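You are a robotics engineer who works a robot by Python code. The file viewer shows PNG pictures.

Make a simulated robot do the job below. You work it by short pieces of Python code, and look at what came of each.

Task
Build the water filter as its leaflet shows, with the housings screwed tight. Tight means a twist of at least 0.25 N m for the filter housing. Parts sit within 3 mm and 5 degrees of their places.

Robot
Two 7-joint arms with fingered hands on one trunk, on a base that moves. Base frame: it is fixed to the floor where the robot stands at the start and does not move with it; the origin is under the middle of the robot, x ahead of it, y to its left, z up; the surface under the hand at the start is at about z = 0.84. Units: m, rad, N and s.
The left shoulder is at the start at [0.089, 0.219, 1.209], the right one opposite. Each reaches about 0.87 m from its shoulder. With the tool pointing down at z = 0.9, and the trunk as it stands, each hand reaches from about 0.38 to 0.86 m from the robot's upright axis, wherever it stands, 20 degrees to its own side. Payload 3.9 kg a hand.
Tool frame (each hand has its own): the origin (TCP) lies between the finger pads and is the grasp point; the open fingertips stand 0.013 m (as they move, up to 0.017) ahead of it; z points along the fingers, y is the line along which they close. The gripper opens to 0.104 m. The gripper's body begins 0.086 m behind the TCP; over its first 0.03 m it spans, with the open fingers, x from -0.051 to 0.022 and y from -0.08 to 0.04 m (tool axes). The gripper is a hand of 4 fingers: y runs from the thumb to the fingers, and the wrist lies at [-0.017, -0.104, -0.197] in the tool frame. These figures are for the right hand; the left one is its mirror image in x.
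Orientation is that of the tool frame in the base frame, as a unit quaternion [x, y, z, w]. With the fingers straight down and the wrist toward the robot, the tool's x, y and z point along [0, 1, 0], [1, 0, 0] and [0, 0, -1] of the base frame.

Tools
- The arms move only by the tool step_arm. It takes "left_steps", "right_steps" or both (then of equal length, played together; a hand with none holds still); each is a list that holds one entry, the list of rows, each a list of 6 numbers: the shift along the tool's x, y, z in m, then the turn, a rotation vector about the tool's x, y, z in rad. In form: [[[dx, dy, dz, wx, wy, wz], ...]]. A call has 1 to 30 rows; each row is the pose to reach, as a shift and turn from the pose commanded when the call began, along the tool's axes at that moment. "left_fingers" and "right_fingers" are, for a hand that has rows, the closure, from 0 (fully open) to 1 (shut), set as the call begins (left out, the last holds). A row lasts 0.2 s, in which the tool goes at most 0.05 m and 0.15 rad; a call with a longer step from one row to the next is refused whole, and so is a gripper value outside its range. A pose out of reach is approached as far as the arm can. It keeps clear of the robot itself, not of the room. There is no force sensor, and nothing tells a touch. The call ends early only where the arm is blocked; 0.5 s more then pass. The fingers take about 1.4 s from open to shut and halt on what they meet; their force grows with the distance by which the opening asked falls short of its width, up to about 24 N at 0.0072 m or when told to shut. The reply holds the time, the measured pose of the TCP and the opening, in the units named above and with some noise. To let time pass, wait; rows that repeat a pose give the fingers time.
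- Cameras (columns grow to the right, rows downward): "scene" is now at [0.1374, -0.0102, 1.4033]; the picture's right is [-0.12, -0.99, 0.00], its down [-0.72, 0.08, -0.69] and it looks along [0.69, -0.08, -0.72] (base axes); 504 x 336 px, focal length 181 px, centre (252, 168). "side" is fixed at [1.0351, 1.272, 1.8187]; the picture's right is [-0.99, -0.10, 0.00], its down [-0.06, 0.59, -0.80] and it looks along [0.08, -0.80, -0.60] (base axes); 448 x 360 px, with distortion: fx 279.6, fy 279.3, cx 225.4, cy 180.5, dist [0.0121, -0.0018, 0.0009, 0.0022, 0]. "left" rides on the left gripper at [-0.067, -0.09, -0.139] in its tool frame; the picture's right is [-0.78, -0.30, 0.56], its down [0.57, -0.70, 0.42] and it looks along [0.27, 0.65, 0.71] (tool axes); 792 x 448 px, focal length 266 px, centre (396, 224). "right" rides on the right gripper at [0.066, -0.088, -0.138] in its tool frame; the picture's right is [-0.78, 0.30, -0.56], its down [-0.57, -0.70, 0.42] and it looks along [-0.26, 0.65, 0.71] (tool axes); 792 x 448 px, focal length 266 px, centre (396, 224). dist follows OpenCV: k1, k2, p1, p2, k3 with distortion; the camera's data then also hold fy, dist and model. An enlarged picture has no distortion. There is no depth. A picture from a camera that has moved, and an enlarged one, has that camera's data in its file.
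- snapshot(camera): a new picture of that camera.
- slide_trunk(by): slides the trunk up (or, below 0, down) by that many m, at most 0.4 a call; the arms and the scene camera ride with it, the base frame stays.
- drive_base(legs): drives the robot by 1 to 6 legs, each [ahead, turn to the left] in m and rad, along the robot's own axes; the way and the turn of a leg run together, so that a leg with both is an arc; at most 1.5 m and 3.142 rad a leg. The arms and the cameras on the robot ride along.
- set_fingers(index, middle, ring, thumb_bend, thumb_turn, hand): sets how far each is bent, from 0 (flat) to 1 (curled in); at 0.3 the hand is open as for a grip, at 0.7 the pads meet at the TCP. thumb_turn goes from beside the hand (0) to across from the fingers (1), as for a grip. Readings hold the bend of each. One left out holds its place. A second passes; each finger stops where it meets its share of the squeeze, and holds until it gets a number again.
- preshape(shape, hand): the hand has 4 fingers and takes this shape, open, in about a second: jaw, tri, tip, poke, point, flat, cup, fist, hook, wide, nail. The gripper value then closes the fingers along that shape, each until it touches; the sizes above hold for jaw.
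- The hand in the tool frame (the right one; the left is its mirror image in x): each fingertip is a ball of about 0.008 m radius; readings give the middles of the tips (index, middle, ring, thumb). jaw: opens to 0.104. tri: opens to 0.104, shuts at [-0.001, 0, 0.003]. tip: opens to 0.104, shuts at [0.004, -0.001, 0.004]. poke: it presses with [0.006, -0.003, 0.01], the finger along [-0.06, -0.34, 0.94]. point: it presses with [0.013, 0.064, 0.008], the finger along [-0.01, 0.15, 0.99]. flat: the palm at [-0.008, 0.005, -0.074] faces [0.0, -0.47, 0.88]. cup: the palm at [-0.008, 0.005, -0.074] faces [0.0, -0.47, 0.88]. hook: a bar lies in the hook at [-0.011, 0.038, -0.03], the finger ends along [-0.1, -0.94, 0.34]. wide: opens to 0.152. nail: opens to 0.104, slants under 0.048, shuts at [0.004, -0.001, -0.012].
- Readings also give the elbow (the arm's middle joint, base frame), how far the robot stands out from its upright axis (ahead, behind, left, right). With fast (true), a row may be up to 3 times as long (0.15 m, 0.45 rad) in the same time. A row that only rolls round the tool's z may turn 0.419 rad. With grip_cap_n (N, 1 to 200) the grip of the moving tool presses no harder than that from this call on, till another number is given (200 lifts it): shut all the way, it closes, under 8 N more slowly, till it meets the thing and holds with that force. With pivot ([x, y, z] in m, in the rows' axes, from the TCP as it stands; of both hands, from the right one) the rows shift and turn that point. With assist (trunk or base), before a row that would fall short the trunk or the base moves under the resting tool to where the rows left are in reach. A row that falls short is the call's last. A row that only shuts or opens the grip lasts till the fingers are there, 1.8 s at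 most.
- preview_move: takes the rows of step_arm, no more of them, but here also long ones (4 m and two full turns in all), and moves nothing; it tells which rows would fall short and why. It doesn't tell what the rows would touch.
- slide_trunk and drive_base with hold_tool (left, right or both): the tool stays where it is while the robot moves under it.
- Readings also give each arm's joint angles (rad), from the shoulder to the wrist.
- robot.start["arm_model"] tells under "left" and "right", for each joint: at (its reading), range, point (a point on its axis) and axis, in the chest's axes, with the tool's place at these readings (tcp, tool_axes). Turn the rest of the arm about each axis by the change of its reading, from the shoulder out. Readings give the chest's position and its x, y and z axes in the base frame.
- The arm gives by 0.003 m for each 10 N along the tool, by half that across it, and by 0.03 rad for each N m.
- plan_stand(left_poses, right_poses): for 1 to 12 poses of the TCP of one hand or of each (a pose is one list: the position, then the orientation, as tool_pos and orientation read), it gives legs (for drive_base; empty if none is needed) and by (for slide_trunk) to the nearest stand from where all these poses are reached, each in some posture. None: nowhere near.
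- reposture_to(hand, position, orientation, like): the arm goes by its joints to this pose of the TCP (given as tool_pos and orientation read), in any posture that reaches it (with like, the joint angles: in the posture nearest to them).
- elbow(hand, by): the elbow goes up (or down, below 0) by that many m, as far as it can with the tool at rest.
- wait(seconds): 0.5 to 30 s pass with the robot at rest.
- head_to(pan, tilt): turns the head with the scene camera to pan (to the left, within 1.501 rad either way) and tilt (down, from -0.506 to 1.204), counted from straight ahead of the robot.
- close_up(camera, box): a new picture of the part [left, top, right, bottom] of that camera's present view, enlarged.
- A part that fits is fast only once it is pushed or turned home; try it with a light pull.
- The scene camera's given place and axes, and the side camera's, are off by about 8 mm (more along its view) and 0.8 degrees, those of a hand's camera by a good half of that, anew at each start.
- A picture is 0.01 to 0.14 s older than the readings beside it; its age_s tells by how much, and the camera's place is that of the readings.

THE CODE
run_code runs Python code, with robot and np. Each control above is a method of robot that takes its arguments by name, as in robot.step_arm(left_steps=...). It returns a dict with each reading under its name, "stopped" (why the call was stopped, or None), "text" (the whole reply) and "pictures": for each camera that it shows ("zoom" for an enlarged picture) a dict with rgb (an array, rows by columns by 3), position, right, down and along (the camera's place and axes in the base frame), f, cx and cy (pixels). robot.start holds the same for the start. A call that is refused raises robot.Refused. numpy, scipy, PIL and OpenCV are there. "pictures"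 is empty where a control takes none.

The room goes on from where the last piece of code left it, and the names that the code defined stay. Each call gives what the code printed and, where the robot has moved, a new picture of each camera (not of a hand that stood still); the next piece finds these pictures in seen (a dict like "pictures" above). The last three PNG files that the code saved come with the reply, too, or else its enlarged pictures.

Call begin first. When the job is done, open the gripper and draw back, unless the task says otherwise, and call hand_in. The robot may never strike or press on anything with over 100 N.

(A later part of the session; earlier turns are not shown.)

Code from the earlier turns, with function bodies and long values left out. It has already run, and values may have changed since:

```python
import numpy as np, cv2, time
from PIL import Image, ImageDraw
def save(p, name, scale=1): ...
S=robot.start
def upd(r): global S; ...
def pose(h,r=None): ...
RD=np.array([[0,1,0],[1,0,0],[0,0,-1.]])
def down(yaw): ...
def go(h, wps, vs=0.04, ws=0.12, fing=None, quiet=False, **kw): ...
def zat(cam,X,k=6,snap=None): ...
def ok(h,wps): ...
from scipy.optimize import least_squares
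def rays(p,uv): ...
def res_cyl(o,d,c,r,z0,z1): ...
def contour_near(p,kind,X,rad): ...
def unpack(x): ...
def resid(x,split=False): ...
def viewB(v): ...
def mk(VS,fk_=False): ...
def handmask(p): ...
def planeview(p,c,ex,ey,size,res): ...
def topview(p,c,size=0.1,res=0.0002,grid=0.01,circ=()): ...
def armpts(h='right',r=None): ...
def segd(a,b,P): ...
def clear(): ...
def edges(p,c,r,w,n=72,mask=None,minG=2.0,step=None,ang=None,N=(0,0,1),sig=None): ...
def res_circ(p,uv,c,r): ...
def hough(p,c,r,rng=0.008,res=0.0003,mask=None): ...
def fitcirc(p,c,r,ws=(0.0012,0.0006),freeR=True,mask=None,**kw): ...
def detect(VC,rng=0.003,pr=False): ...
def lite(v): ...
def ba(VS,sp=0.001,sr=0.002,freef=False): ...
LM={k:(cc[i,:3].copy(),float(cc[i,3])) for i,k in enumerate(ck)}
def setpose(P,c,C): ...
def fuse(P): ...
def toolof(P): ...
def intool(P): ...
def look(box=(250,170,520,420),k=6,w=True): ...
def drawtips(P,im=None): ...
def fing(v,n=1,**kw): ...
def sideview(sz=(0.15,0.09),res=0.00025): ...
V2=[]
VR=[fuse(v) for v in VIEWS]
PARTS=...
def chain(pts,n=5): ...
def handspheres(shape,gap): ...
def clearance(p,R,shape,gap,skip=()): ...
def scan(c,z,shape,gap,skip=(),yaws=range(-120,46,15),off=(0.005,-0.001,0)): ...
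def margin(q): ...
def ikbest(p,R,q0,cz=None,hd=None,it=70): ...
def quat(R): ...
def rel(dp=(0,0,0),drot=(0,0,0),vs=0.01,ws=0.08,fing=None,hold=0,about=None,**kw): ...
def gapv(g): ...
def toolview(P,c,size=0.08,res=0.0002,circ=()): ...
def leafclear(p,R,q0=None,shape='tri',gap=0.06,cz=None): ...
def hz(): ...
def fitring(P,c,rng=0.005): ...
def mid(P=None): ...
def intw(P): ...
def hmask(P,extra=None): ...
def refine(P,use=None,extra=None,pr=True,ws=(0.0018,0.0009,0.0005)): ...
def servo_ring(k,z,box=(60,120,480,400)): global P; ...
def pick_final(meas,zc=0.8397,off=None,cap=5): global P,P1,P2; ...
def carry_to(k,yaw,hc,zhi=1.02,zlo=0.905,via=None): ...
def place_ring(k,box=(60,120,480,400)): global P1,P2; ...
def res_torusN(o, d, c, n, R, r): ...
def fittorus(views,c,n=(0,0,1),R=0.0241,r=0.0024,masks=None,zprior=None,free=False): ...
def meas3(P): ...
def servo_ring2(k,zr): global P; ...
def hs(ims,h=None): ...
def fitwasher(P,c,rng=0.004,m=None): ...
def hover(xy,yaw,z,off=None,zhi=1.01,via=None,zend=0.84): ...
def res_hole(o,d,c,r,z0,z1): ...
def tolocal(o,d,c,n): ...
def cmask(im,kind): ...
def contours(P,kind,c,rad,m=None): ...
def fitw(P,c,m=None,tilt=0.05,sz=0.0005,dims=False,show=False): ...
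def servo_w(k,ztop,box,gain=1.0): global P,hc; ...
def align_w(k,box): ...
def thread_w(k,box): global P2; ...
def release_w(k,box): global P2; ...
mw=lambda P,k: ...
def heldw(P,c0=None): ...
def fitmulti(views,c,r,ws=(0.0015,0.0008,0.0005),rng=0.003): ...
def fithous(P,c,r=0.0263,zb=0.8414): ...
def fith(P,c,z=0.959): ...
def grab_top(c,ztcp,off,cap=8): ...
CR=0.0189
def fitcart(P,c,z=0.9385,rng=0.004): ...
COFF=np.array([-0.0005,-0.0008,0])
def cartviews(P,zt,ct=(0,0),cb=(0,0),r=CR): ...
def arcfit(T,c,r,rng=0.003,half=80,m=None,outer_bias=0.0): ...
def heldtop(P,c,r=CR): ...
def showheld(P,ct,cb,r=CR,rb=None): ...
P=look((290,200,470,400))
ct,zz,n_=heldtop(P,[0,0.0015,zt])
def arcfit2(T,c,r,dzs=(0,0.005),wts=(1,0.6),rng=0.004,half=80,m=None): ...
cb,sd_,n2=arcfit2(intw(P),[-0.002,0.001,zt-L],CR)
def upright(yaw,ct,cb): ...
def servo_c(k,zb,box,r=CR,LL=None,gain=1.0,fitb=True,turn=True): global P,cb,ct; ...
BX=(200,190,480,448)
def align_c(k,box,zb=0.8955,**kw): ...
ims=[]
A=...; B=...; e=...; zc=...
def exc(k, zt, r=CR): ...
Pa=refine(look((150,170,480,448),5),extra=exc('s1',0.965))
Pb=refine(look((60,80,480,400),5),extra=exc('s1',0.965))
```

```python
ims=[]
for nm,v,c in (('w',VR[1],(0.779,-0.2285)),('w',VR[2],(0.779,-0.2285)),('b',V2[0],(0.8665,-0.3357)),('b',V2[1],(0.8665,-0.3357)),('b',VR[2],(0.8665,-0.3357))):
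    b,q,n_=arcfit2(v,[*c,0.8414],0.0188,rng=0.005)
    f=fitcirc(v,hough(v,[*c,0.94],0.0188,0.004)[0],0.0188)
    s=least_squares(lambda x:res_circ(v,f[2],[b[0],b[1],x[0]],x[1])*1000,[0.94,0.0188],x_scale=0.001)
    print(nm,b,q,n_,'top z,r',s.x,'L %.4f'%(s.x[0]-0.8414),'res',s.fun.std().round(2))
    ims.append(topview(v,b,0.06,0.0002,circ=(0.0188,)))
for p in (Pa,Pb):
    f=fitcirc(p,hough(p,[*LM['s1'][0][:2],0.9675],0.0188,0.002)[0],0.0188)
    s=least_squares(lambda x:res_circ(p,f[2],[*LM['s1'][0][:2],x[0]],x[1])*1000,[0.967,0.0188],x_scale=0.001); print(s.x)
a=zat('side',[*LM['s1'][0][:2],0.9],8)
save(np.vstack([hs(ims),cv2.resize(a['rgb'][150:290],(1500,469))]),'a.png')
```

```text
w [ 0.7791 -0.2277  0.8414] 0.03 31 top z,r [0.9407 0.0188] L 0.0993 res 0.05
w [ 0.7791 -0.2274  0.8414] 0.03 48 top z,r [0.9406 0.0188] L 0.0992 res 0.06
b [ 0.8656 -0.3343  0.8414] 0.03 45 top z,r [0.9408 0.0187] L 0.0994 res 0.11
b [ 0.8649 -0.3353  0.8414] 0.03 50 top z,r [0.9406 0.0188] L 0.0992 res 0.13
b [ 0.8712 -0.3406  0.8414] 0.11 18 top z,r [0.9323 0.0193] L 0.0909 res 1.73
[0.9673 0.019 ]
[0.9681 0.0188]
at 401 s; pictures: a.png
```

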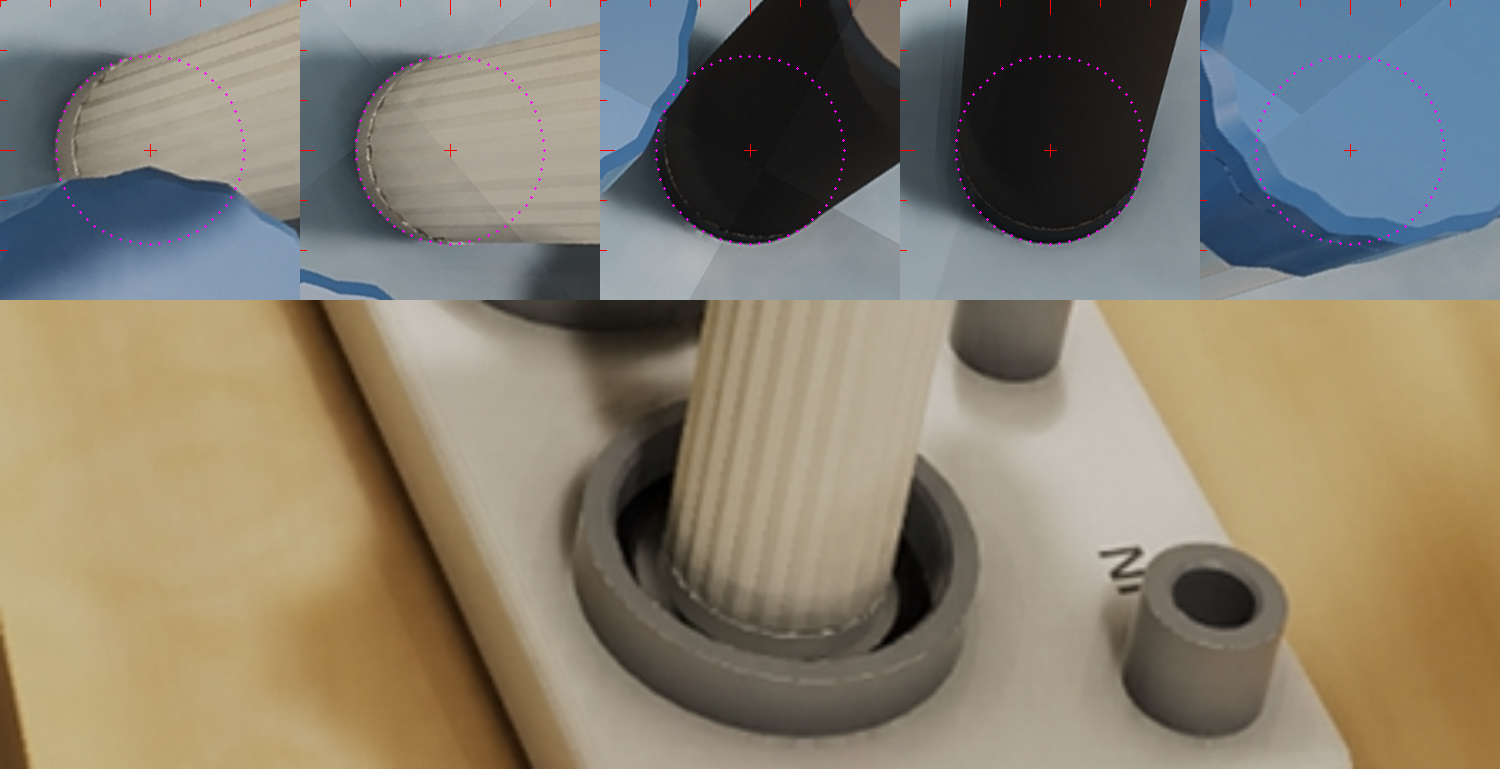

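```python
go('right',((0.86,0.13,0.99),down(-5)))
Pc=refine(look((0,80,440,400),5),extra=exc('s1',0.968))
go('right',((0.80,0.17,0.99),down(-45)))
Pd=refine(look((0,120,440,420),5),extra=exc('s1',0.968))
for k in ('s2','s3'):
    obs=[]
    for p in (Pb,Pc,Pd):
        c=[*LM[k][0][:2],0.8675]; uv=contours(p,'g',c,0.022,hmask(p)); 
        o,d=rays(p,uv); Q=o+d*((c[2]-o[2])/d[:,2])[:,None]-c; rr=np.linalg.norm(Q[:,:2],axis=1)
        obs.append((p,uv[rr>0.0155][::3]))
    def f(x): return np.concatenate([res_cyl(*rays(p,uv),x[:2],x[3],x[2]-x[4],x[2]) for p,uv in obs])*1000
    s=least_squares(f,[*LM[k][0][:2],0.8675,0.0169,0.003],loss='cauchy',f_scale=0.15,x_scale=0.001); print(k,s.x,s.x[:2]-LM[k][0][:2])
print(fitmulti([Pa,Pb,Pc],[*LM['s1'][0][:2],0.9677],0.0188,rng=0.002))
save(hs([topview(p,[*LM[k][0][:2],0.868],0.06,0.0002,circ=(0.0169,)) for p,k in ((Pc,'s2'),(Pc,'s3'),(Pd,'s2'),(Pd,'s3'))]),'a.png')
```

```text
right at [0.8608 0.1303 0.9905] err mm [0.8 0.3 0.5] deg [ 0.23 -0.42 -0.11] gap 0.0524 t 402.6
refine [-0.9  0.2  0.5] [ 0.05 -0.04 -0.02] [('s1', 41), ('s2', 90), ('s3', 89), ('gp', 48), ('out', 48)] inl 0.97
right at [0.7999 0.1713 0.9906] err mm [-0.1  1.3  0.6] deg [-0.15  0.06 -0.08] gap 0.0524 t 404.7
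refine [-0.4 -1.1  0.1] [-0.08 -0.03 -0.05] [('s1', 41), ('s2', 90), ('s3', 90), ('gp', 48), ('out', 48)] inl 0.94
s2 [0.8596 0.2757 0.8676 0.0169 0.0028] [0.0003 0.0004]
s3 [0.8864 0.1849 0.8676 0.0168 0.003 ] [0.     0.0004]
   [0.8323 0.3668 0.9677] 18.89 68
   [0.8322 0.3668 0.9677] 18.8 72
[0.8323 0.3668 0.9677 0.0188]
at 405 s; pictures: scene, right, side, a.png
```

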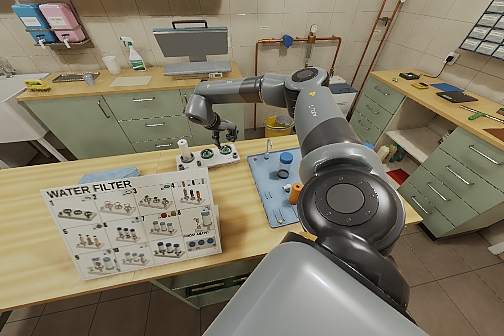

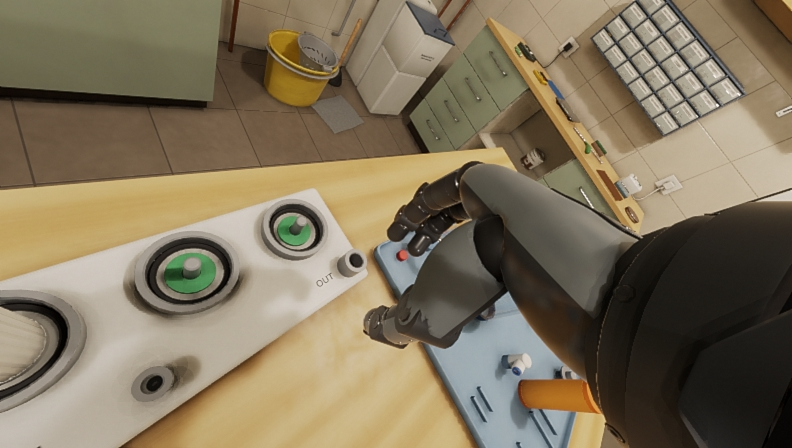

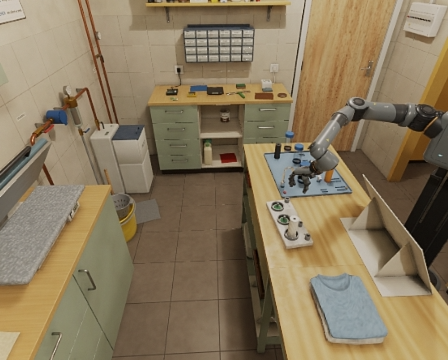

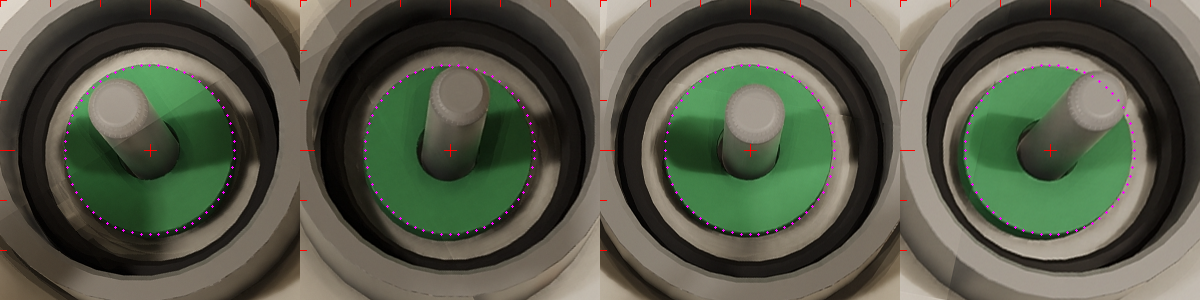

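```python
L=0.0995; CR=0.0188
rel([0,0,0.03],vs=0.02)
hover(LM['s1'][0],12,0.995,off=COFF,zhi=1.02,zend=0.955)
P=refine(look((200,190,480,448),5),extra=exc('s1',0.968))
t0=grab_top(LM['s1'][0],0.960,COFF,cap=2)
def topz(k,zg,r=None,box=(200,190,480,448)):
    global P
    r=r or CR
    P=refine(look(box,5),extra=exc(k,zg,r),pr=False); f=fitcirc(P,hough(P,[*LM[k][0][:2],zg],r,0.004)[0],r,mask=hmask(P),n=120)
    s=least_squares(lambda x:res_circ(P,f[2],[*LM[k][0][:2],x[0]],r)*1000,[zg],x_scale=0.001)
    return round(s.x[0],4),round(float(s.fun.std()),2),round(toolof(P)[0][2],4)
print(topz('s1',0.9677))
rel([0,0,0.002]); print(topz('s1',0.9685))
rel([0,0,0.002]); print(topz('s1',0.9695))
save(topview(P,[*LM['s1'][0][:2],0.9677],0.06,0.00015,circ=(CR,)),'a.png')
```

```text
elbow [0.555 0.051 1.269] leaf 0.165 q [1.333, 0.876, -1.386, 0.752, -1.946, 0.965, -2.232]
refine [-1.9  0.2  0.8] [0.04 0.08 0.06] [('s1', 65), ('s2', 39), ('s3', 35), ('in', 48), ('gp', 48)] inl 0.95
at [0.8328 0.3662 0.9588] off [ 0.587   0.2773 -1.2316]
0.0319 [[0.0094, 0.0218, 0.0037], [-0.0111, 0.0221, 0.0037], [-0.0298, -0.0072, -0.0571], [0.0003, -0.0267, 0.0032]]
(np.float64(0.9656), 0.49, np.float64(0.9595))
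(np.float64(0.9678), 0.44, np.float64(0.9619))
(np.float64(0.9705), 0.38, np.float64(0.9635))
at 417 s; pictures: scene, right, side, a.png
```

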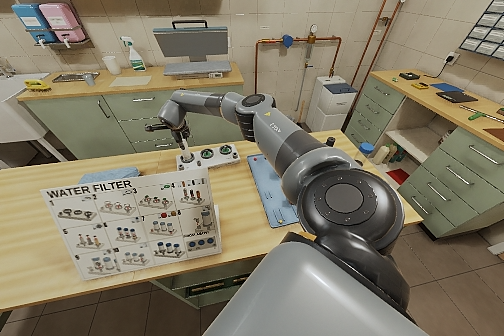

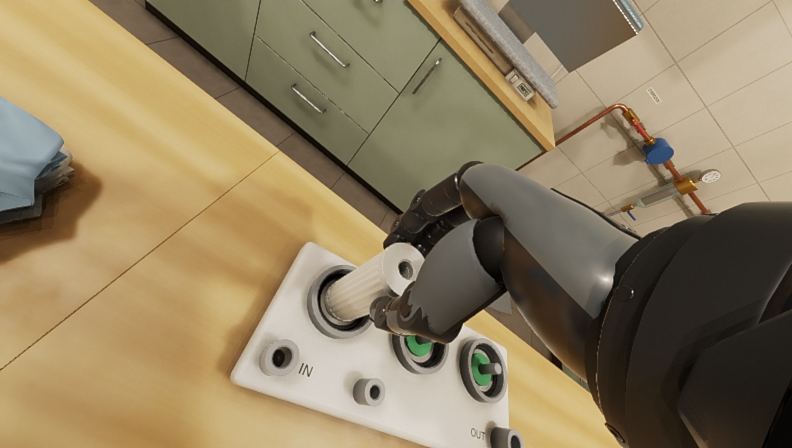

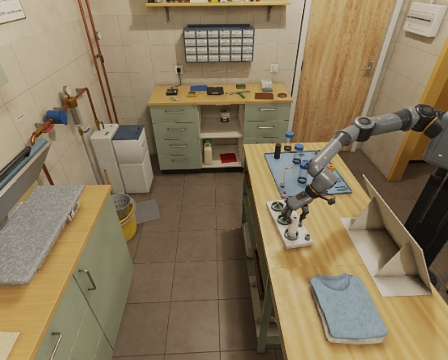

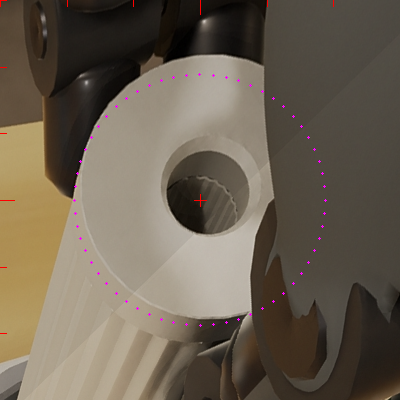

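```python
rel([0,0,-0.004]); fing(1.0,2,grip_cap_n=20); print(topz('s1',0.9677),S['right_finger_gap'])
for i in range(3):
    rel([0,0,-0.0028],vs=0.0015); print(topz('s1',0.967),S['right_finger_gap'],S['right_fingertips'][0],S['right_fingertips'][3])
rel([0,0,0.008]); fing(gapv(0.05),2); print(topz('s1',0.9677))
fing(1.0,3,grip_cap_n=2); print(topz('s1',0.9677))
rel([0,0,0.004]); print(topz('s1',0.9695))
save(topview(P,[*LM['s1'][0][:2],0.9677],0.06,0.00015,circ=(CR,)),'a.png')
```

```text
(np.float64(0.9666), 0.23, np.float64(0.959)) 0.0284
(np.float64(0.9669), 0.17, np.float64(0.9585)) 0.0273 [0.0094, 0.0218, 0.0037] [-0.0004, -0.0242, 0.0032]
(np.float64(0.9671), 0.14, np.float64(0.9581)) 0.0273 [0.0094, 0.0218, 0.0037] [-0.0005, -0.0242, 0.0024]
(np.float64(0.9671), 0.14, np.float64(0.9579)) 0.0277 [0.0094, 0.0218, 0.0037] [-0.0005, -0.0242, 0.0024]
(np.float64(0.9683), 0.23, np.float64(0.9594))
(np.float64(0.9674), 0.13, np.float64(0.9593))
(np.float64(0.9703), 0.14, np.float64(0.9629))
at 428 s; pictures: scene, side, a.png
```

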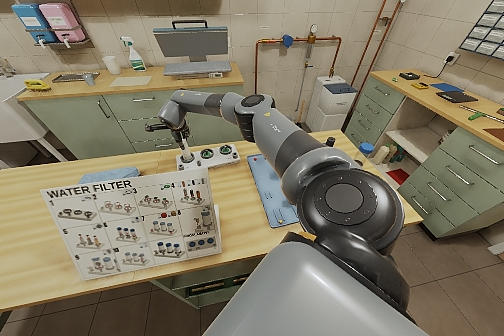

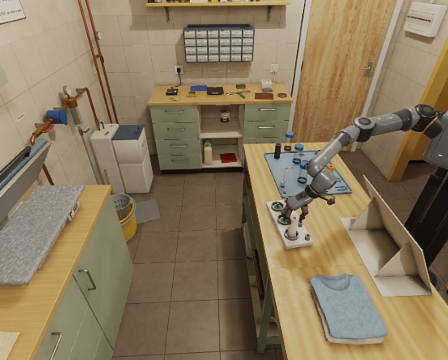

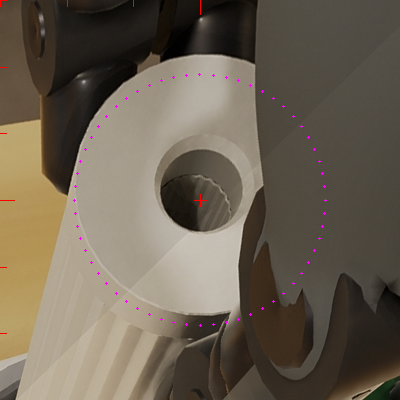

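```python
rel([0,0,-0.005],vs=0.002); fing(gapv(0.053),2); print(topz('s1',0.9677)); rel([0,0,0.06],vs=0.015)
PARTS['white']=[*LM['s1'][0][:2],0.019,0.968]
hover((0.8655,-0.335),-50,0.975,off=COFF,zhi=1.02,via=[((0.82,0.1,1.02),down(-5))],zend=0.93)
P=look((290,200,470,400)); f=fitcart(P,(0.8655,-0.335),z=0.9407); print(f)
save(hs([topview(P,f[0],0.06,0.00015,circ=(CR,0.0073)),topview(P,[*f[0][:2],0.8414],0.06,0.00015,circ=(CR,))]),'a.png')
```

```text
(np.float64(0.9684), 0.21, np.float64(0.9572))
right at [ 0.8636 -0.3351  0.9765] err mm [-2.8  0.2  1.5] deg [ 0.43  0.16 -0.12] gap 0.0539 t 438.1
elbow [ 0.488 -0.224  1.336] leaf 0.390 q [0.77, 1.874, -1.745, 0.923, -1.251, 0.653, -2.112]
(array([ 0.8649, -0.3356,  0.9407]), np.float64(18.63), 59)
at 439 s; pictures: scene, right, side, a.png
```

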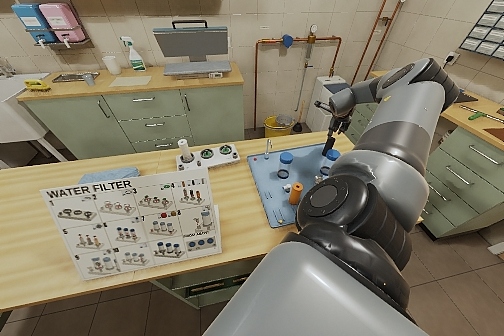

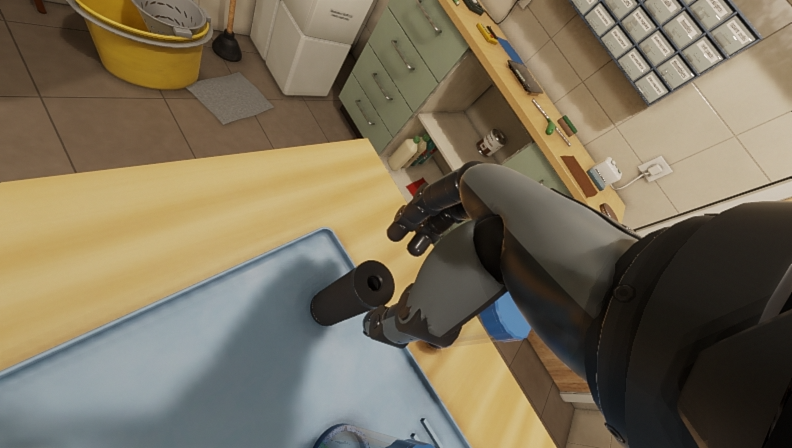

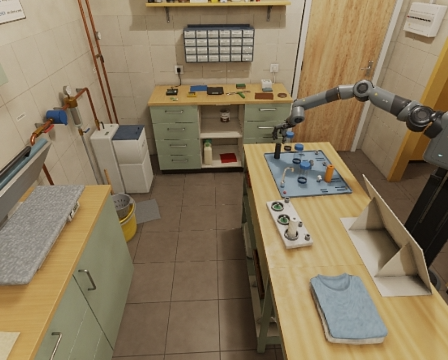

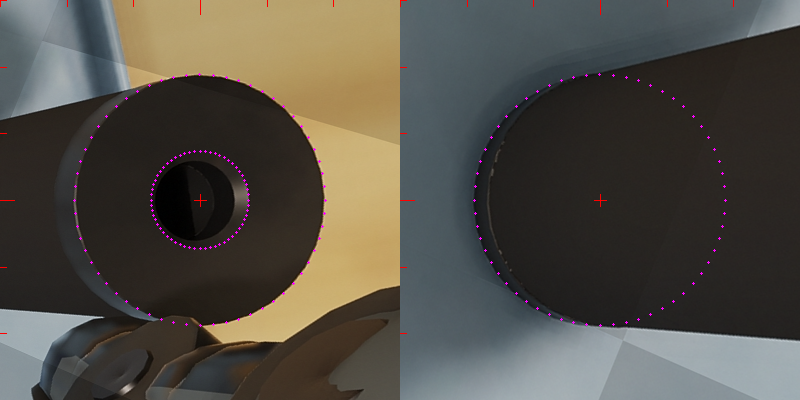

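```python
t0=grab_top(f[0],0.933,COFF,cap=10)
assert 0.024<S['right_finger_gap']<0.036
rel([0,0,0.02],vs=0.006); rel([0,0,0.125],vs=0.025)
w=[((0.80,-0.1,1.08),down(-25)),((0.77,0.16,1.06),down(-5))]
assert ok('right',w); go('right',w,vs=0.03); print(clear())
P=look((290,200,470,400)); zt=0.9407-t0[2]
ct,zz,n_=heldtop(P,[-0.001,0.0005,zt],CR); cb,sd_,n2=arcfit2(intw(P),[-0.001,0.0005,zt-L],CR); print(ct,zz,n_,cb,sd_,n2)
save(showheld(P,ct,cb,CR),'a.png')
```

```text
at [ 0.8677 -0.336   0.9352] off [-1.3604 -1.2745  2.197 ]
0.027 [[0.009, 0.0208, 0.0051], [-0.0106, 0.0201, 0.0039], [-0.0306, -0.0066, -0.059], [-0.0007, -0.0266, 0.0033]]
right at [0.7714 0.1628 1.0607] err mm [1.4 2.8 0.7] deg [-0.09 -0.24 -0.19] gap 0.0272 t 451.0
elbow [ 0.535 -0.154  1.327] leaf 0.204 q [1.119, 1.618, -1.164, 1.676, -2.035, 1.257, -1.796]
[-0.003  -0.0005  0.0055] 0.006377185774013888 36 [-0.0023 -0.0038 -0.094 ] 0.2 21
at 452 s; pictures: scene, right, side, a.png
```

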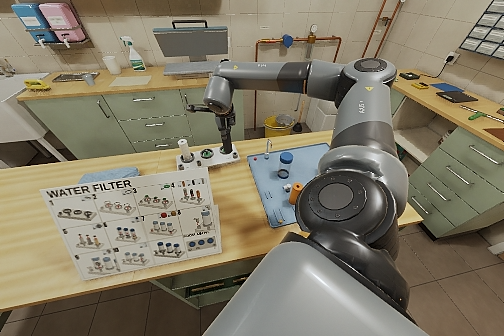

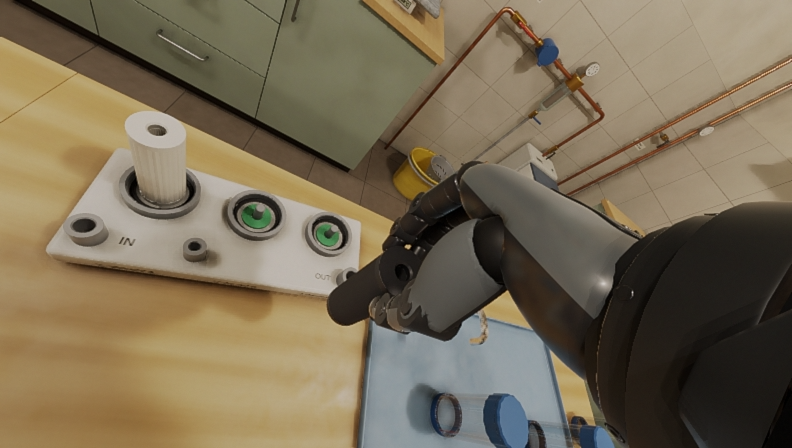

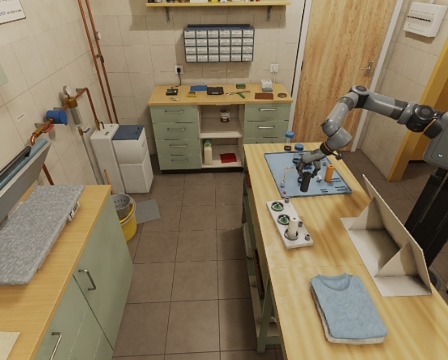

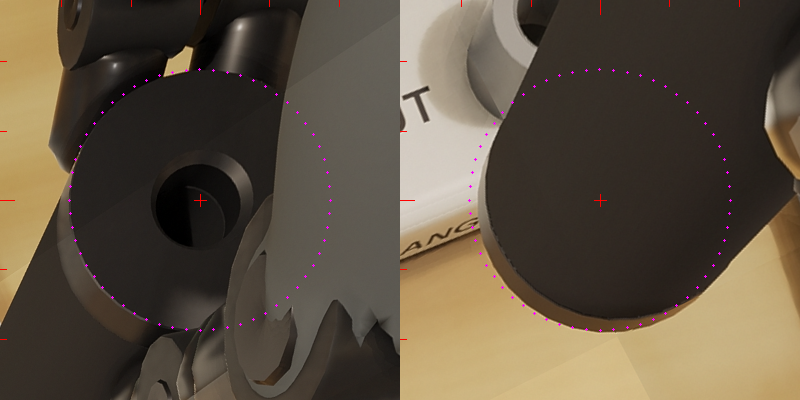

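```python
cb,sd_,n2=arcfit2(intw(P),[-0.0025,-0.005,zt-L],CR); print(cb,sd_,n2)
def over(k,yaw,zb=0.903):
    R=upright(yaw,ct,cb); p=np.array([*LM[k][0][:2],zb])-R@RD@cb
    t,_=pose('right')
    w=[(np.array([p[0]-0.02,p[1]-0.01,max(t[2]-0.02,p[2]+0.03)]),R),(p+[0,0,0.02],R),(p,R)]
    assert ok('right',w+[(p-[0,0,0.04],R)]); go('right',w,vs=0.02,quiet=True); print(clear())
over('s2',0)
BX=(200,190,480,448)
P=look((290,200,470,400)); cb=arcfit2(intw(P),cb,CR,rng=0.003)[0]
servo_c('s2',0.897,BX,r=CR); e,B,A=align_c('s2',BX,r=CR)
save(showheld(P,ct,cb,CR),'a.png')
```

```text
[-0.0026 -0.0049 -0.094 ] 0.04 49
elbow [ 0.566 -0.027  1.261] leaf 0.195 q [1.159, 1.108, -1.169, 0.981, -2.091, 1.059, -2.063]
top [-0.0032 -0.0011  0.0055] bot [-0.0029 -0.0019 -0.094 ] [0.03, 49] err mm [-2.1   0.94] bot z 0.9019 tilt [ 0.14 -1.94] inl 0.95
top [-0.0032 -0.0016  0.0055] bot [-0.0029 -0.0028 -0.094 ] [0.03, 50] err mm [ 0.22 -0.14] bot z 0.8977 tilt [ 0.16 -0.49] inl 0.95
at 456 s; pictures: scene, right, side, a.png
```

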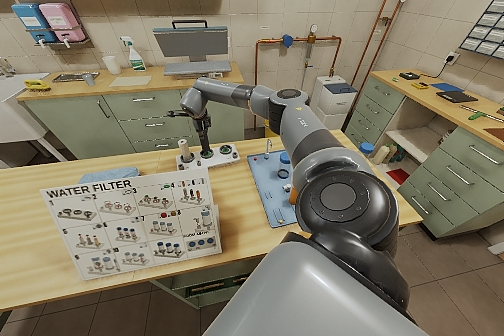

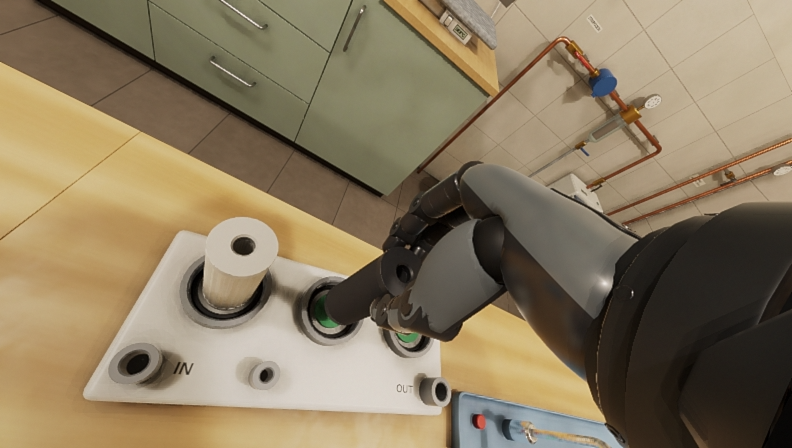

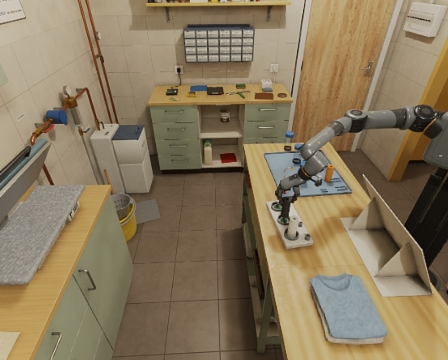

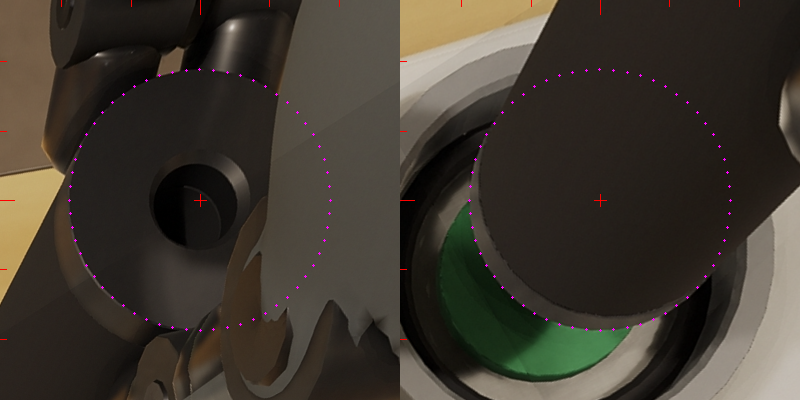

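```python
def seat_c(k,e,B,box):
    for z in (0.890,0.883,0.876):
        rel([-e[0]*0.5,-e[1]*0.5,z-B[2]],vs=0.003); e,B,A=servo_c(k,None,box,r=CR)
        if abs(B[2]-z)>0.0025: print('stuck?'); return False
    zc=B[2]
    for dz in (-0.005,-0.003,-0.002,-0.0015,-0.0012):
        rel([0,0,dz],vs=0.003); zc+=dz; t,R=hz(); zb=(t+R@RD@cb)[2]; print('cmd %.4f is %.4f'%(zc,zb))
        if zb-zc>0.0025: break
    rel([0,0,max(0,zb-zc-0.0005)]); fing(gapv(0.053),2); rel([0,0,0.045],vs=0.015)
    print('top',topz(k,0.9677,box=box)); save(topview(P,[*LM[k][0][:2],0.9677],0.06,0.0002,circ=(CR,)),'a.png'); return True
seat_c('s2',e,B,BX)
```

```text
top [-0.0033 -0.0012  0.0055] bot [-0.0027 -0.0024 -0.094 ] [0.03, 50] err mm [ 0.17 -0.23] bot z 0.8898 tilt [ 0.06 -0.45] inl 0.95
top [-0.0033 -0.0012  0.0055] bot [-0.003  -0.0022 -0.094 ] [0.03, 50] err mm [0.47 0.39] bot z 0.8828 tilt [ 0.24 -0.59] inl 0.96
top [-0.0033 -0.0011  0.0055] bot [-0.0027 -0.0024 -0.094 ] [0.03, 48] err mm [-0.45 -0.19] bot z 0.8760 tilt [ 0.03 -0.4 ] inl 0.94
cmd 0.8710 is 0.8708
cmd 0.8680 is 0.8682
cmd 0.8660 is 0.8678
cmd 0.8645 is 0.8678
top (np.float64(0.9674), 0.09, np.float64(1.0064))
at 468 s; pictures: scene, right, side, a.png
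```

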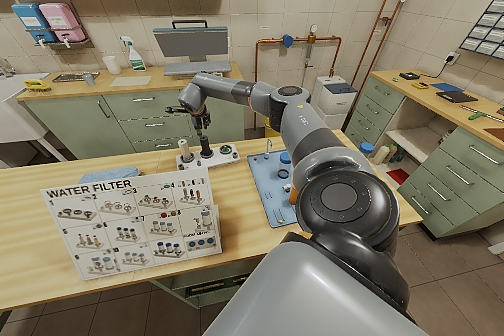

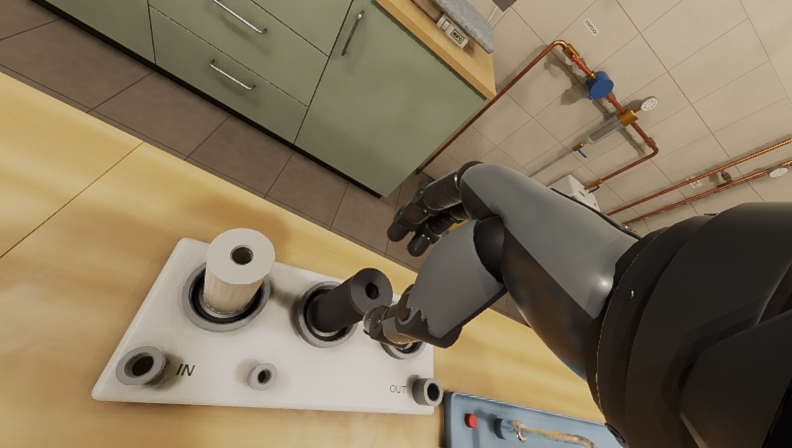

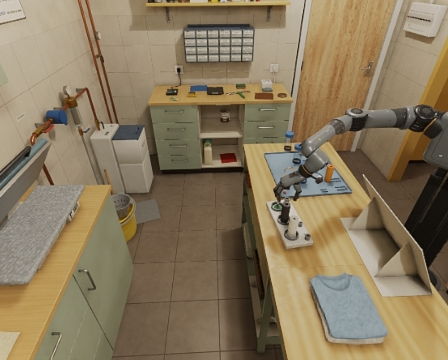

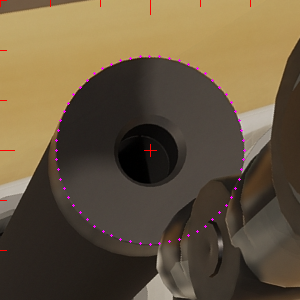

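```python
PARTS['black']=[*LM['s2'][0][:2],0.019,0.968]
rel([0,0,0.015])
hover((0.585,-0.108),-55,0.975,off=COFF,zhi=1.0,via=[((0.78,0.12,1.02),down(-10)),((0.66,-0.04,1.01),down(-40))],zend=0.93)
P=look((290,200,470,400)); f=fitcart(P,(0.585,-0.108),z=0.9407); print(f)
save(hs([topview(P,f[0],0.06,0.00015,circ=(CR,0.0073)),topview(P,[*f[0][:2],0.8414],0.06,0.00015,circ=(CR,))]),'a.png')
```

```text
right at [ 0.5868 -0.1079  1.0032] err mm [0.9 0.5 3.2] deg [-0.11 -0.03  0.02] gap 0.0526 t 472.5
elbow [ 0.412 -0.25   1.417] leaf 0.242 q [0.787, 2.269, -1.405, 2.34, -2.04, 1.237, -0.822]
(array([ 0.584 , -0.1061,  0.9407]), np.float64(18.58), 54)
at 474 s; pictures: scene, right, side, a.png
```

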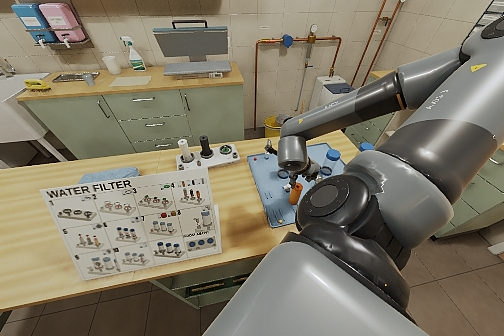

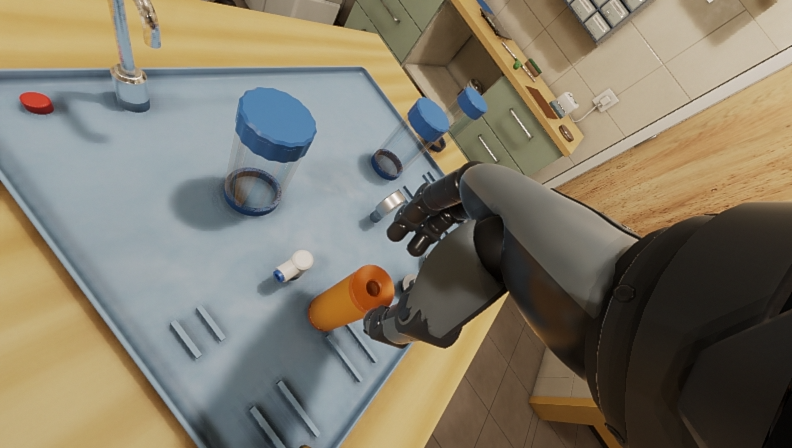

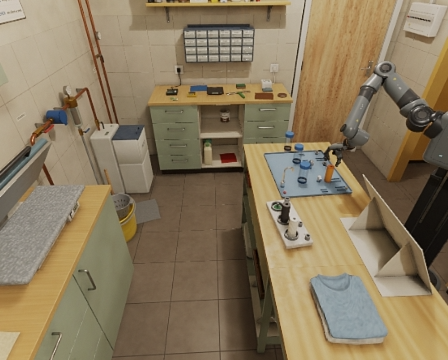

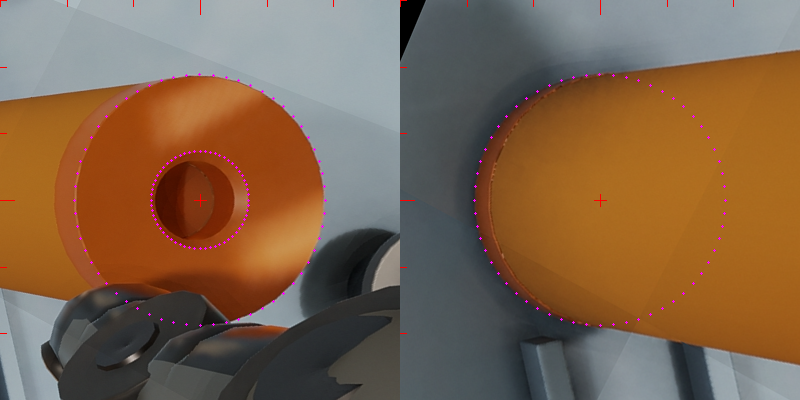

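```python
t0=grab_top(f[0],0.932,COFF,cap=10)
assert 0.024<S['right_finger_gap']<0.036
rel([0,0,0.02],vs=0.006); rel([0,0,0.07],vs=0.025)
w=[((0.66,0.01,1.05),down(-35)),((0.76,0.13,1.05),down(-15))]
assert ok('right',w); go('right',w,vs=0.03); print(clear())
P=look((290,200,470,400)); zt=0.9407-t0[2]
ct,zz,n_=heldtop(P,[-0.0015,0.0,zt],CR); cb,sd_,n2=arcfit2(intw(P),[-0.0015,-0.001,zt-L],CR,rng=0.006); print(ct,zz,n_,cb,sd_,n2)
im0=showheld(P,ct,cb,CR)
assert sd_<0.1 and n2>40
over('s3',-15)
P=look((290,200,470,400)); cb=arcfit2(intw(P),cb,CR,rng=0.003)[0]
BX=(150,190,480,420)
servo_c('s3',0.897,BX,r=CR); e,B,A=align_c('s3',BX,r=CR)
save(hs([im0,showheld(P,ct,cb,CR)],300),'a.png')
```

```text
at [ 0.5847 -0.108   0.9314] off [ 1.045  -1.0906 -0.5961]
0.031 [[0.0093, 0.023, 0.0041], [-0.0107, 0.022, 0.0036], [-0.03, -0.0065, -0.0597], [0.0008, -0.0249, 0.0033]]
right at [0.7613 0.1286 1.0499] err mm [ 1.3 -1.4 -0.1] deg [-0.14  0.18 -0.44] gap 0.0297 t 484.0
elbow [ 0.528 -0.166  1.329] leaf 0.196 q [1.073, 1.669, -1.148, 1.731, -2.044, 1.34, -1.635]
[-0.0021 -0.0004  0.0093] 0.007177137953590318 34 [-0.0014  0.001  -0.0902] 0.03 50
elbow [ 0.565 -0.056  1.263] leaf 0.223 q [1.119, 1.201, -1.162, 0.977, -2.126, 1.182, -1.937]
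top [-0.0021 -0.0004  0.0093] bot [-0.0016  0.0011 -0.0902] [0.03, 50] err mm [-0.31  0.92] bot z 0.9021 tilt [0.04 0.19] inl 0.93
top [-0.0021 -0.0004  0.0093] bot [-0.0015  0.0011 -0.0902] [0.03, 50] err mm [-0.49  0.62] bot z 0.8977 tilt [-0.01  0.21] inl 0.93
at 489 s; pictures: scene, right, side, a.png
```

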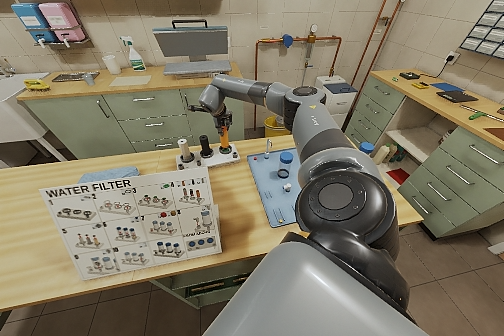

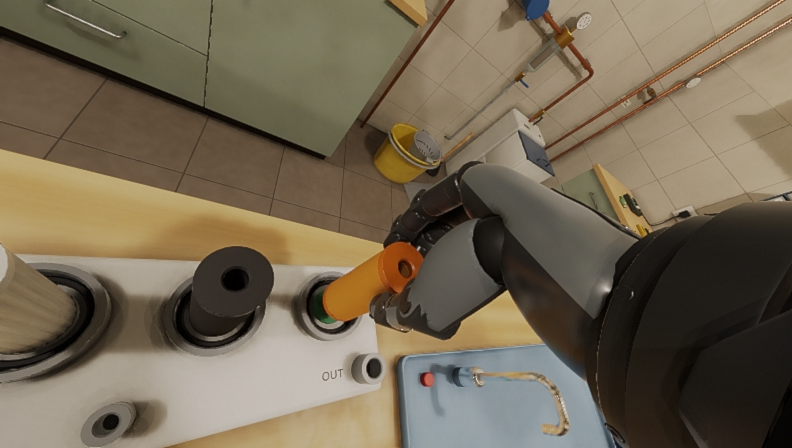

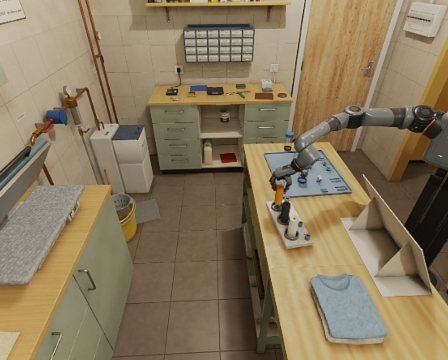

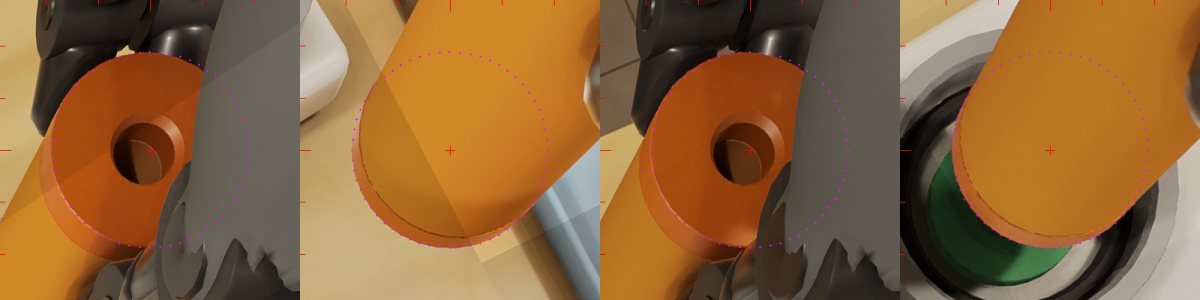

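```python
if seat_c('s3',e,B,BX):
    PARTS['orange']=[*LM['s3'][0][:2],0.019,0.968]
    im0=np.array(Image.open('a.png'))
    rel([0,0,0.015])
    upd(robot.preshape(shape='tip',hand='right')); fing(gapv(0.03),1)
    w=[((0.78,0.0,1.02),down(-25)),((0.64,-0.2,1.0),down(-55)),((0.57,-0.29,0.93),down(-65))]
    assert ok('right',w); go('right',w); print(clear())
    Pa=look((200,250,420,448),6)
    a=zat('side',[0.57,-0.25,0.85],10)
    save(hs([im0,Pa['rgb'],a['rgb']],560),'a.png')
```

```text
top [-0.0021 -0.0004  0.0093] bot [-0.0015  0.0011 -0.0902] [0.03, 50] err mm [0.13 0.52] bot z 0.8904 tilt [0.01 0.15] inl 0.93
top [-0.0021 -0.0004  0.0093] bot [-0.0015  0.0011 -0.0902] [0.04, 50] err mm [-0.28  0.88] bot z 0.8820 tilt [ 0.13 -0.25] inl 0.93
top [-0.0021 -0.0004  0.0093] bot [-0.0015  0.0011 -0.0902] [0.05, 50] err mm [-0.55  0.35] bot z 0.8760 tilt [ 0.11 -0.29] inl 0.92
cmd 0.8710 is 0.8712
cmd 0.8680 is 0.8695
cmd 0.8660 is 0.8691
top (np.float64(0.9683), 0.28, np.float64(1.0024))
right at [ 0.5691 -0.2916  0.9311] err mm [-0.9 -1.6  1.1] deg [0.2  0.16 0.18] gap 0.029 t 508.4
elbow [ 0.376 -0.25   1.441] leaf 0.391 q [0.63, 2.414, -1.765, 2.126, -2.149, 0.75, -0.836]
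at 509 s; pictures: scene, right, side, a.png
```

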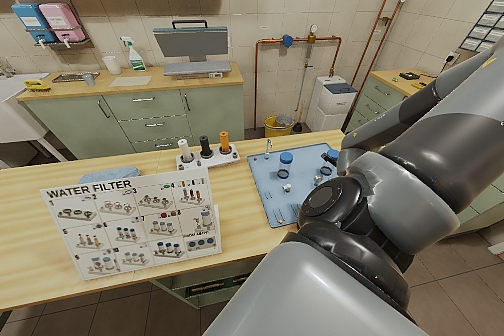

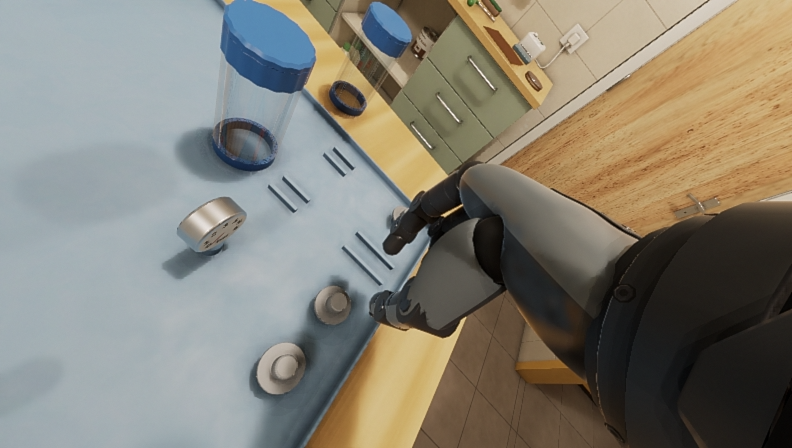

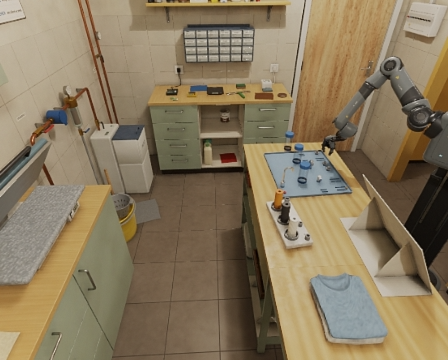

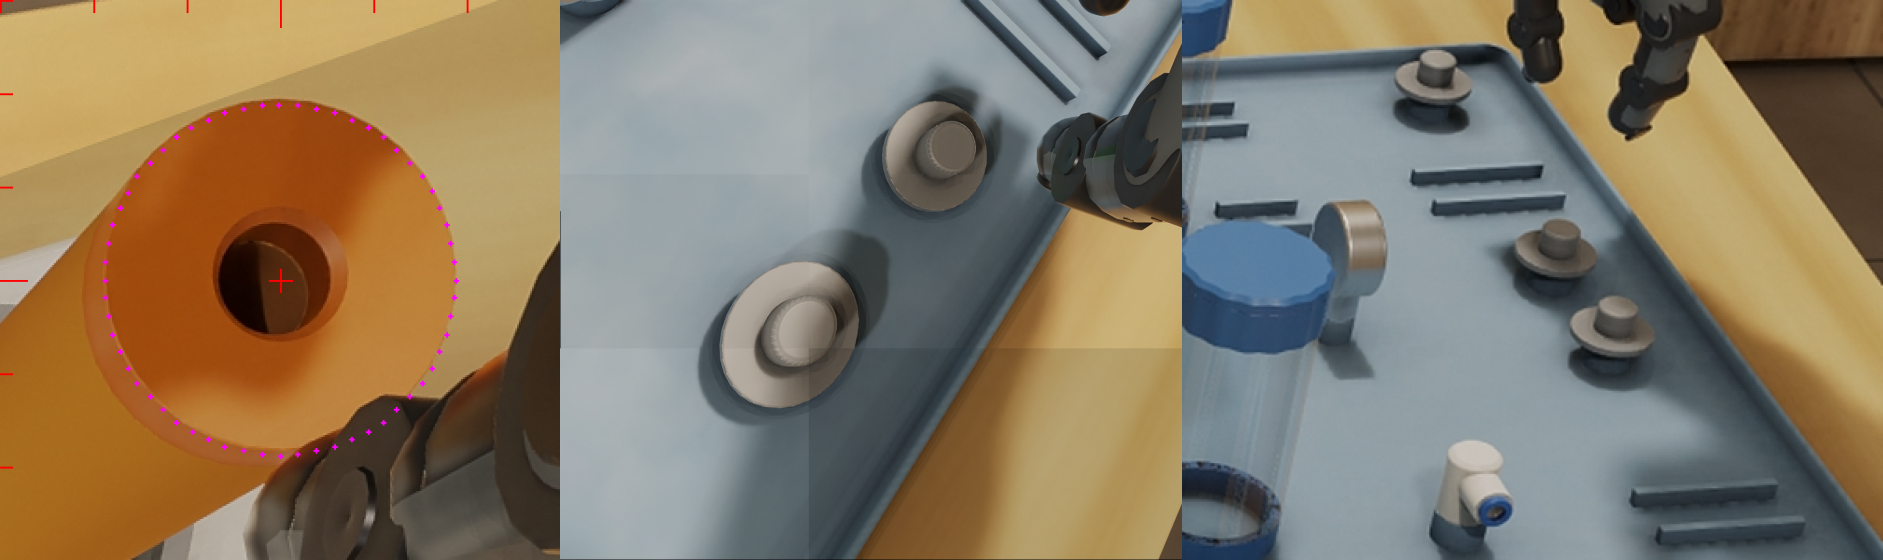

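```python
go('right',((0.60,-0.24,0.93),down(-85)))
Pb=look((200,250,440,448),6)
print('c2 flange',fitmulti([Pa,Pb,V2[2],VR[1]],[0.5735,-0.2742,0.855],0.015,rng=0.004))
print('c1 flange',fitmulti([Pa,Pb,VR[1]],[0.5611,-0.2182,0.855],0.015,rng=0.004))
print('c3 flange',fitmulti([V2[1],V2[2]],[0.6015,-0.4069,0.855],0.015,rng=0.004))
save(hs([topview(p,[0.5735,-0.2742,z],0.05,0.000125,circ=c) for p in (Pa,Pb) for z,c in ((0.855,(0.015,0.0065)),(0.864,(0.0065,)))]),'a.png')
```

```text
right at [ 0.5995 -0.2405  0.9297] err mm [-0.5 -0.5 -0.3] deg [-0.34 -0.13 -0.53] gap 0.029 t 510.0
   [ 0.5695 -0.2718  0.855 ] 14.97 50
   [ 0.5736 -0.2726  0.855 ] 15.31 50
   [ 0.5754 -0.2711  0.855 ] 14.99 30
   [ 0.5749 -0.2713  0.855 ] 14.7 37
c2 flange [ 0.5723 -0.273   0.8528  0.0154]
   [ 0.5622 -0.214   0.855 ] 14.25 42
   [ 0.5627 -0.2214  0.855 ] 14.45 42
   [ 0.563  -0.2165  0.855 ] 15.08 31
c1 flange [ 0.5648 -0.2165  0.8582  0.0151]
   [ 0.6016 -0.4053  0.855 ] 15.56 44
   [ 0.6032 -0.4051  0.855 ] 14.26 38
c3 flange [ 0.6037 -0.4024  0.8625  0.0146]
at 510 s; pictures: scene, right, side, a.png
```

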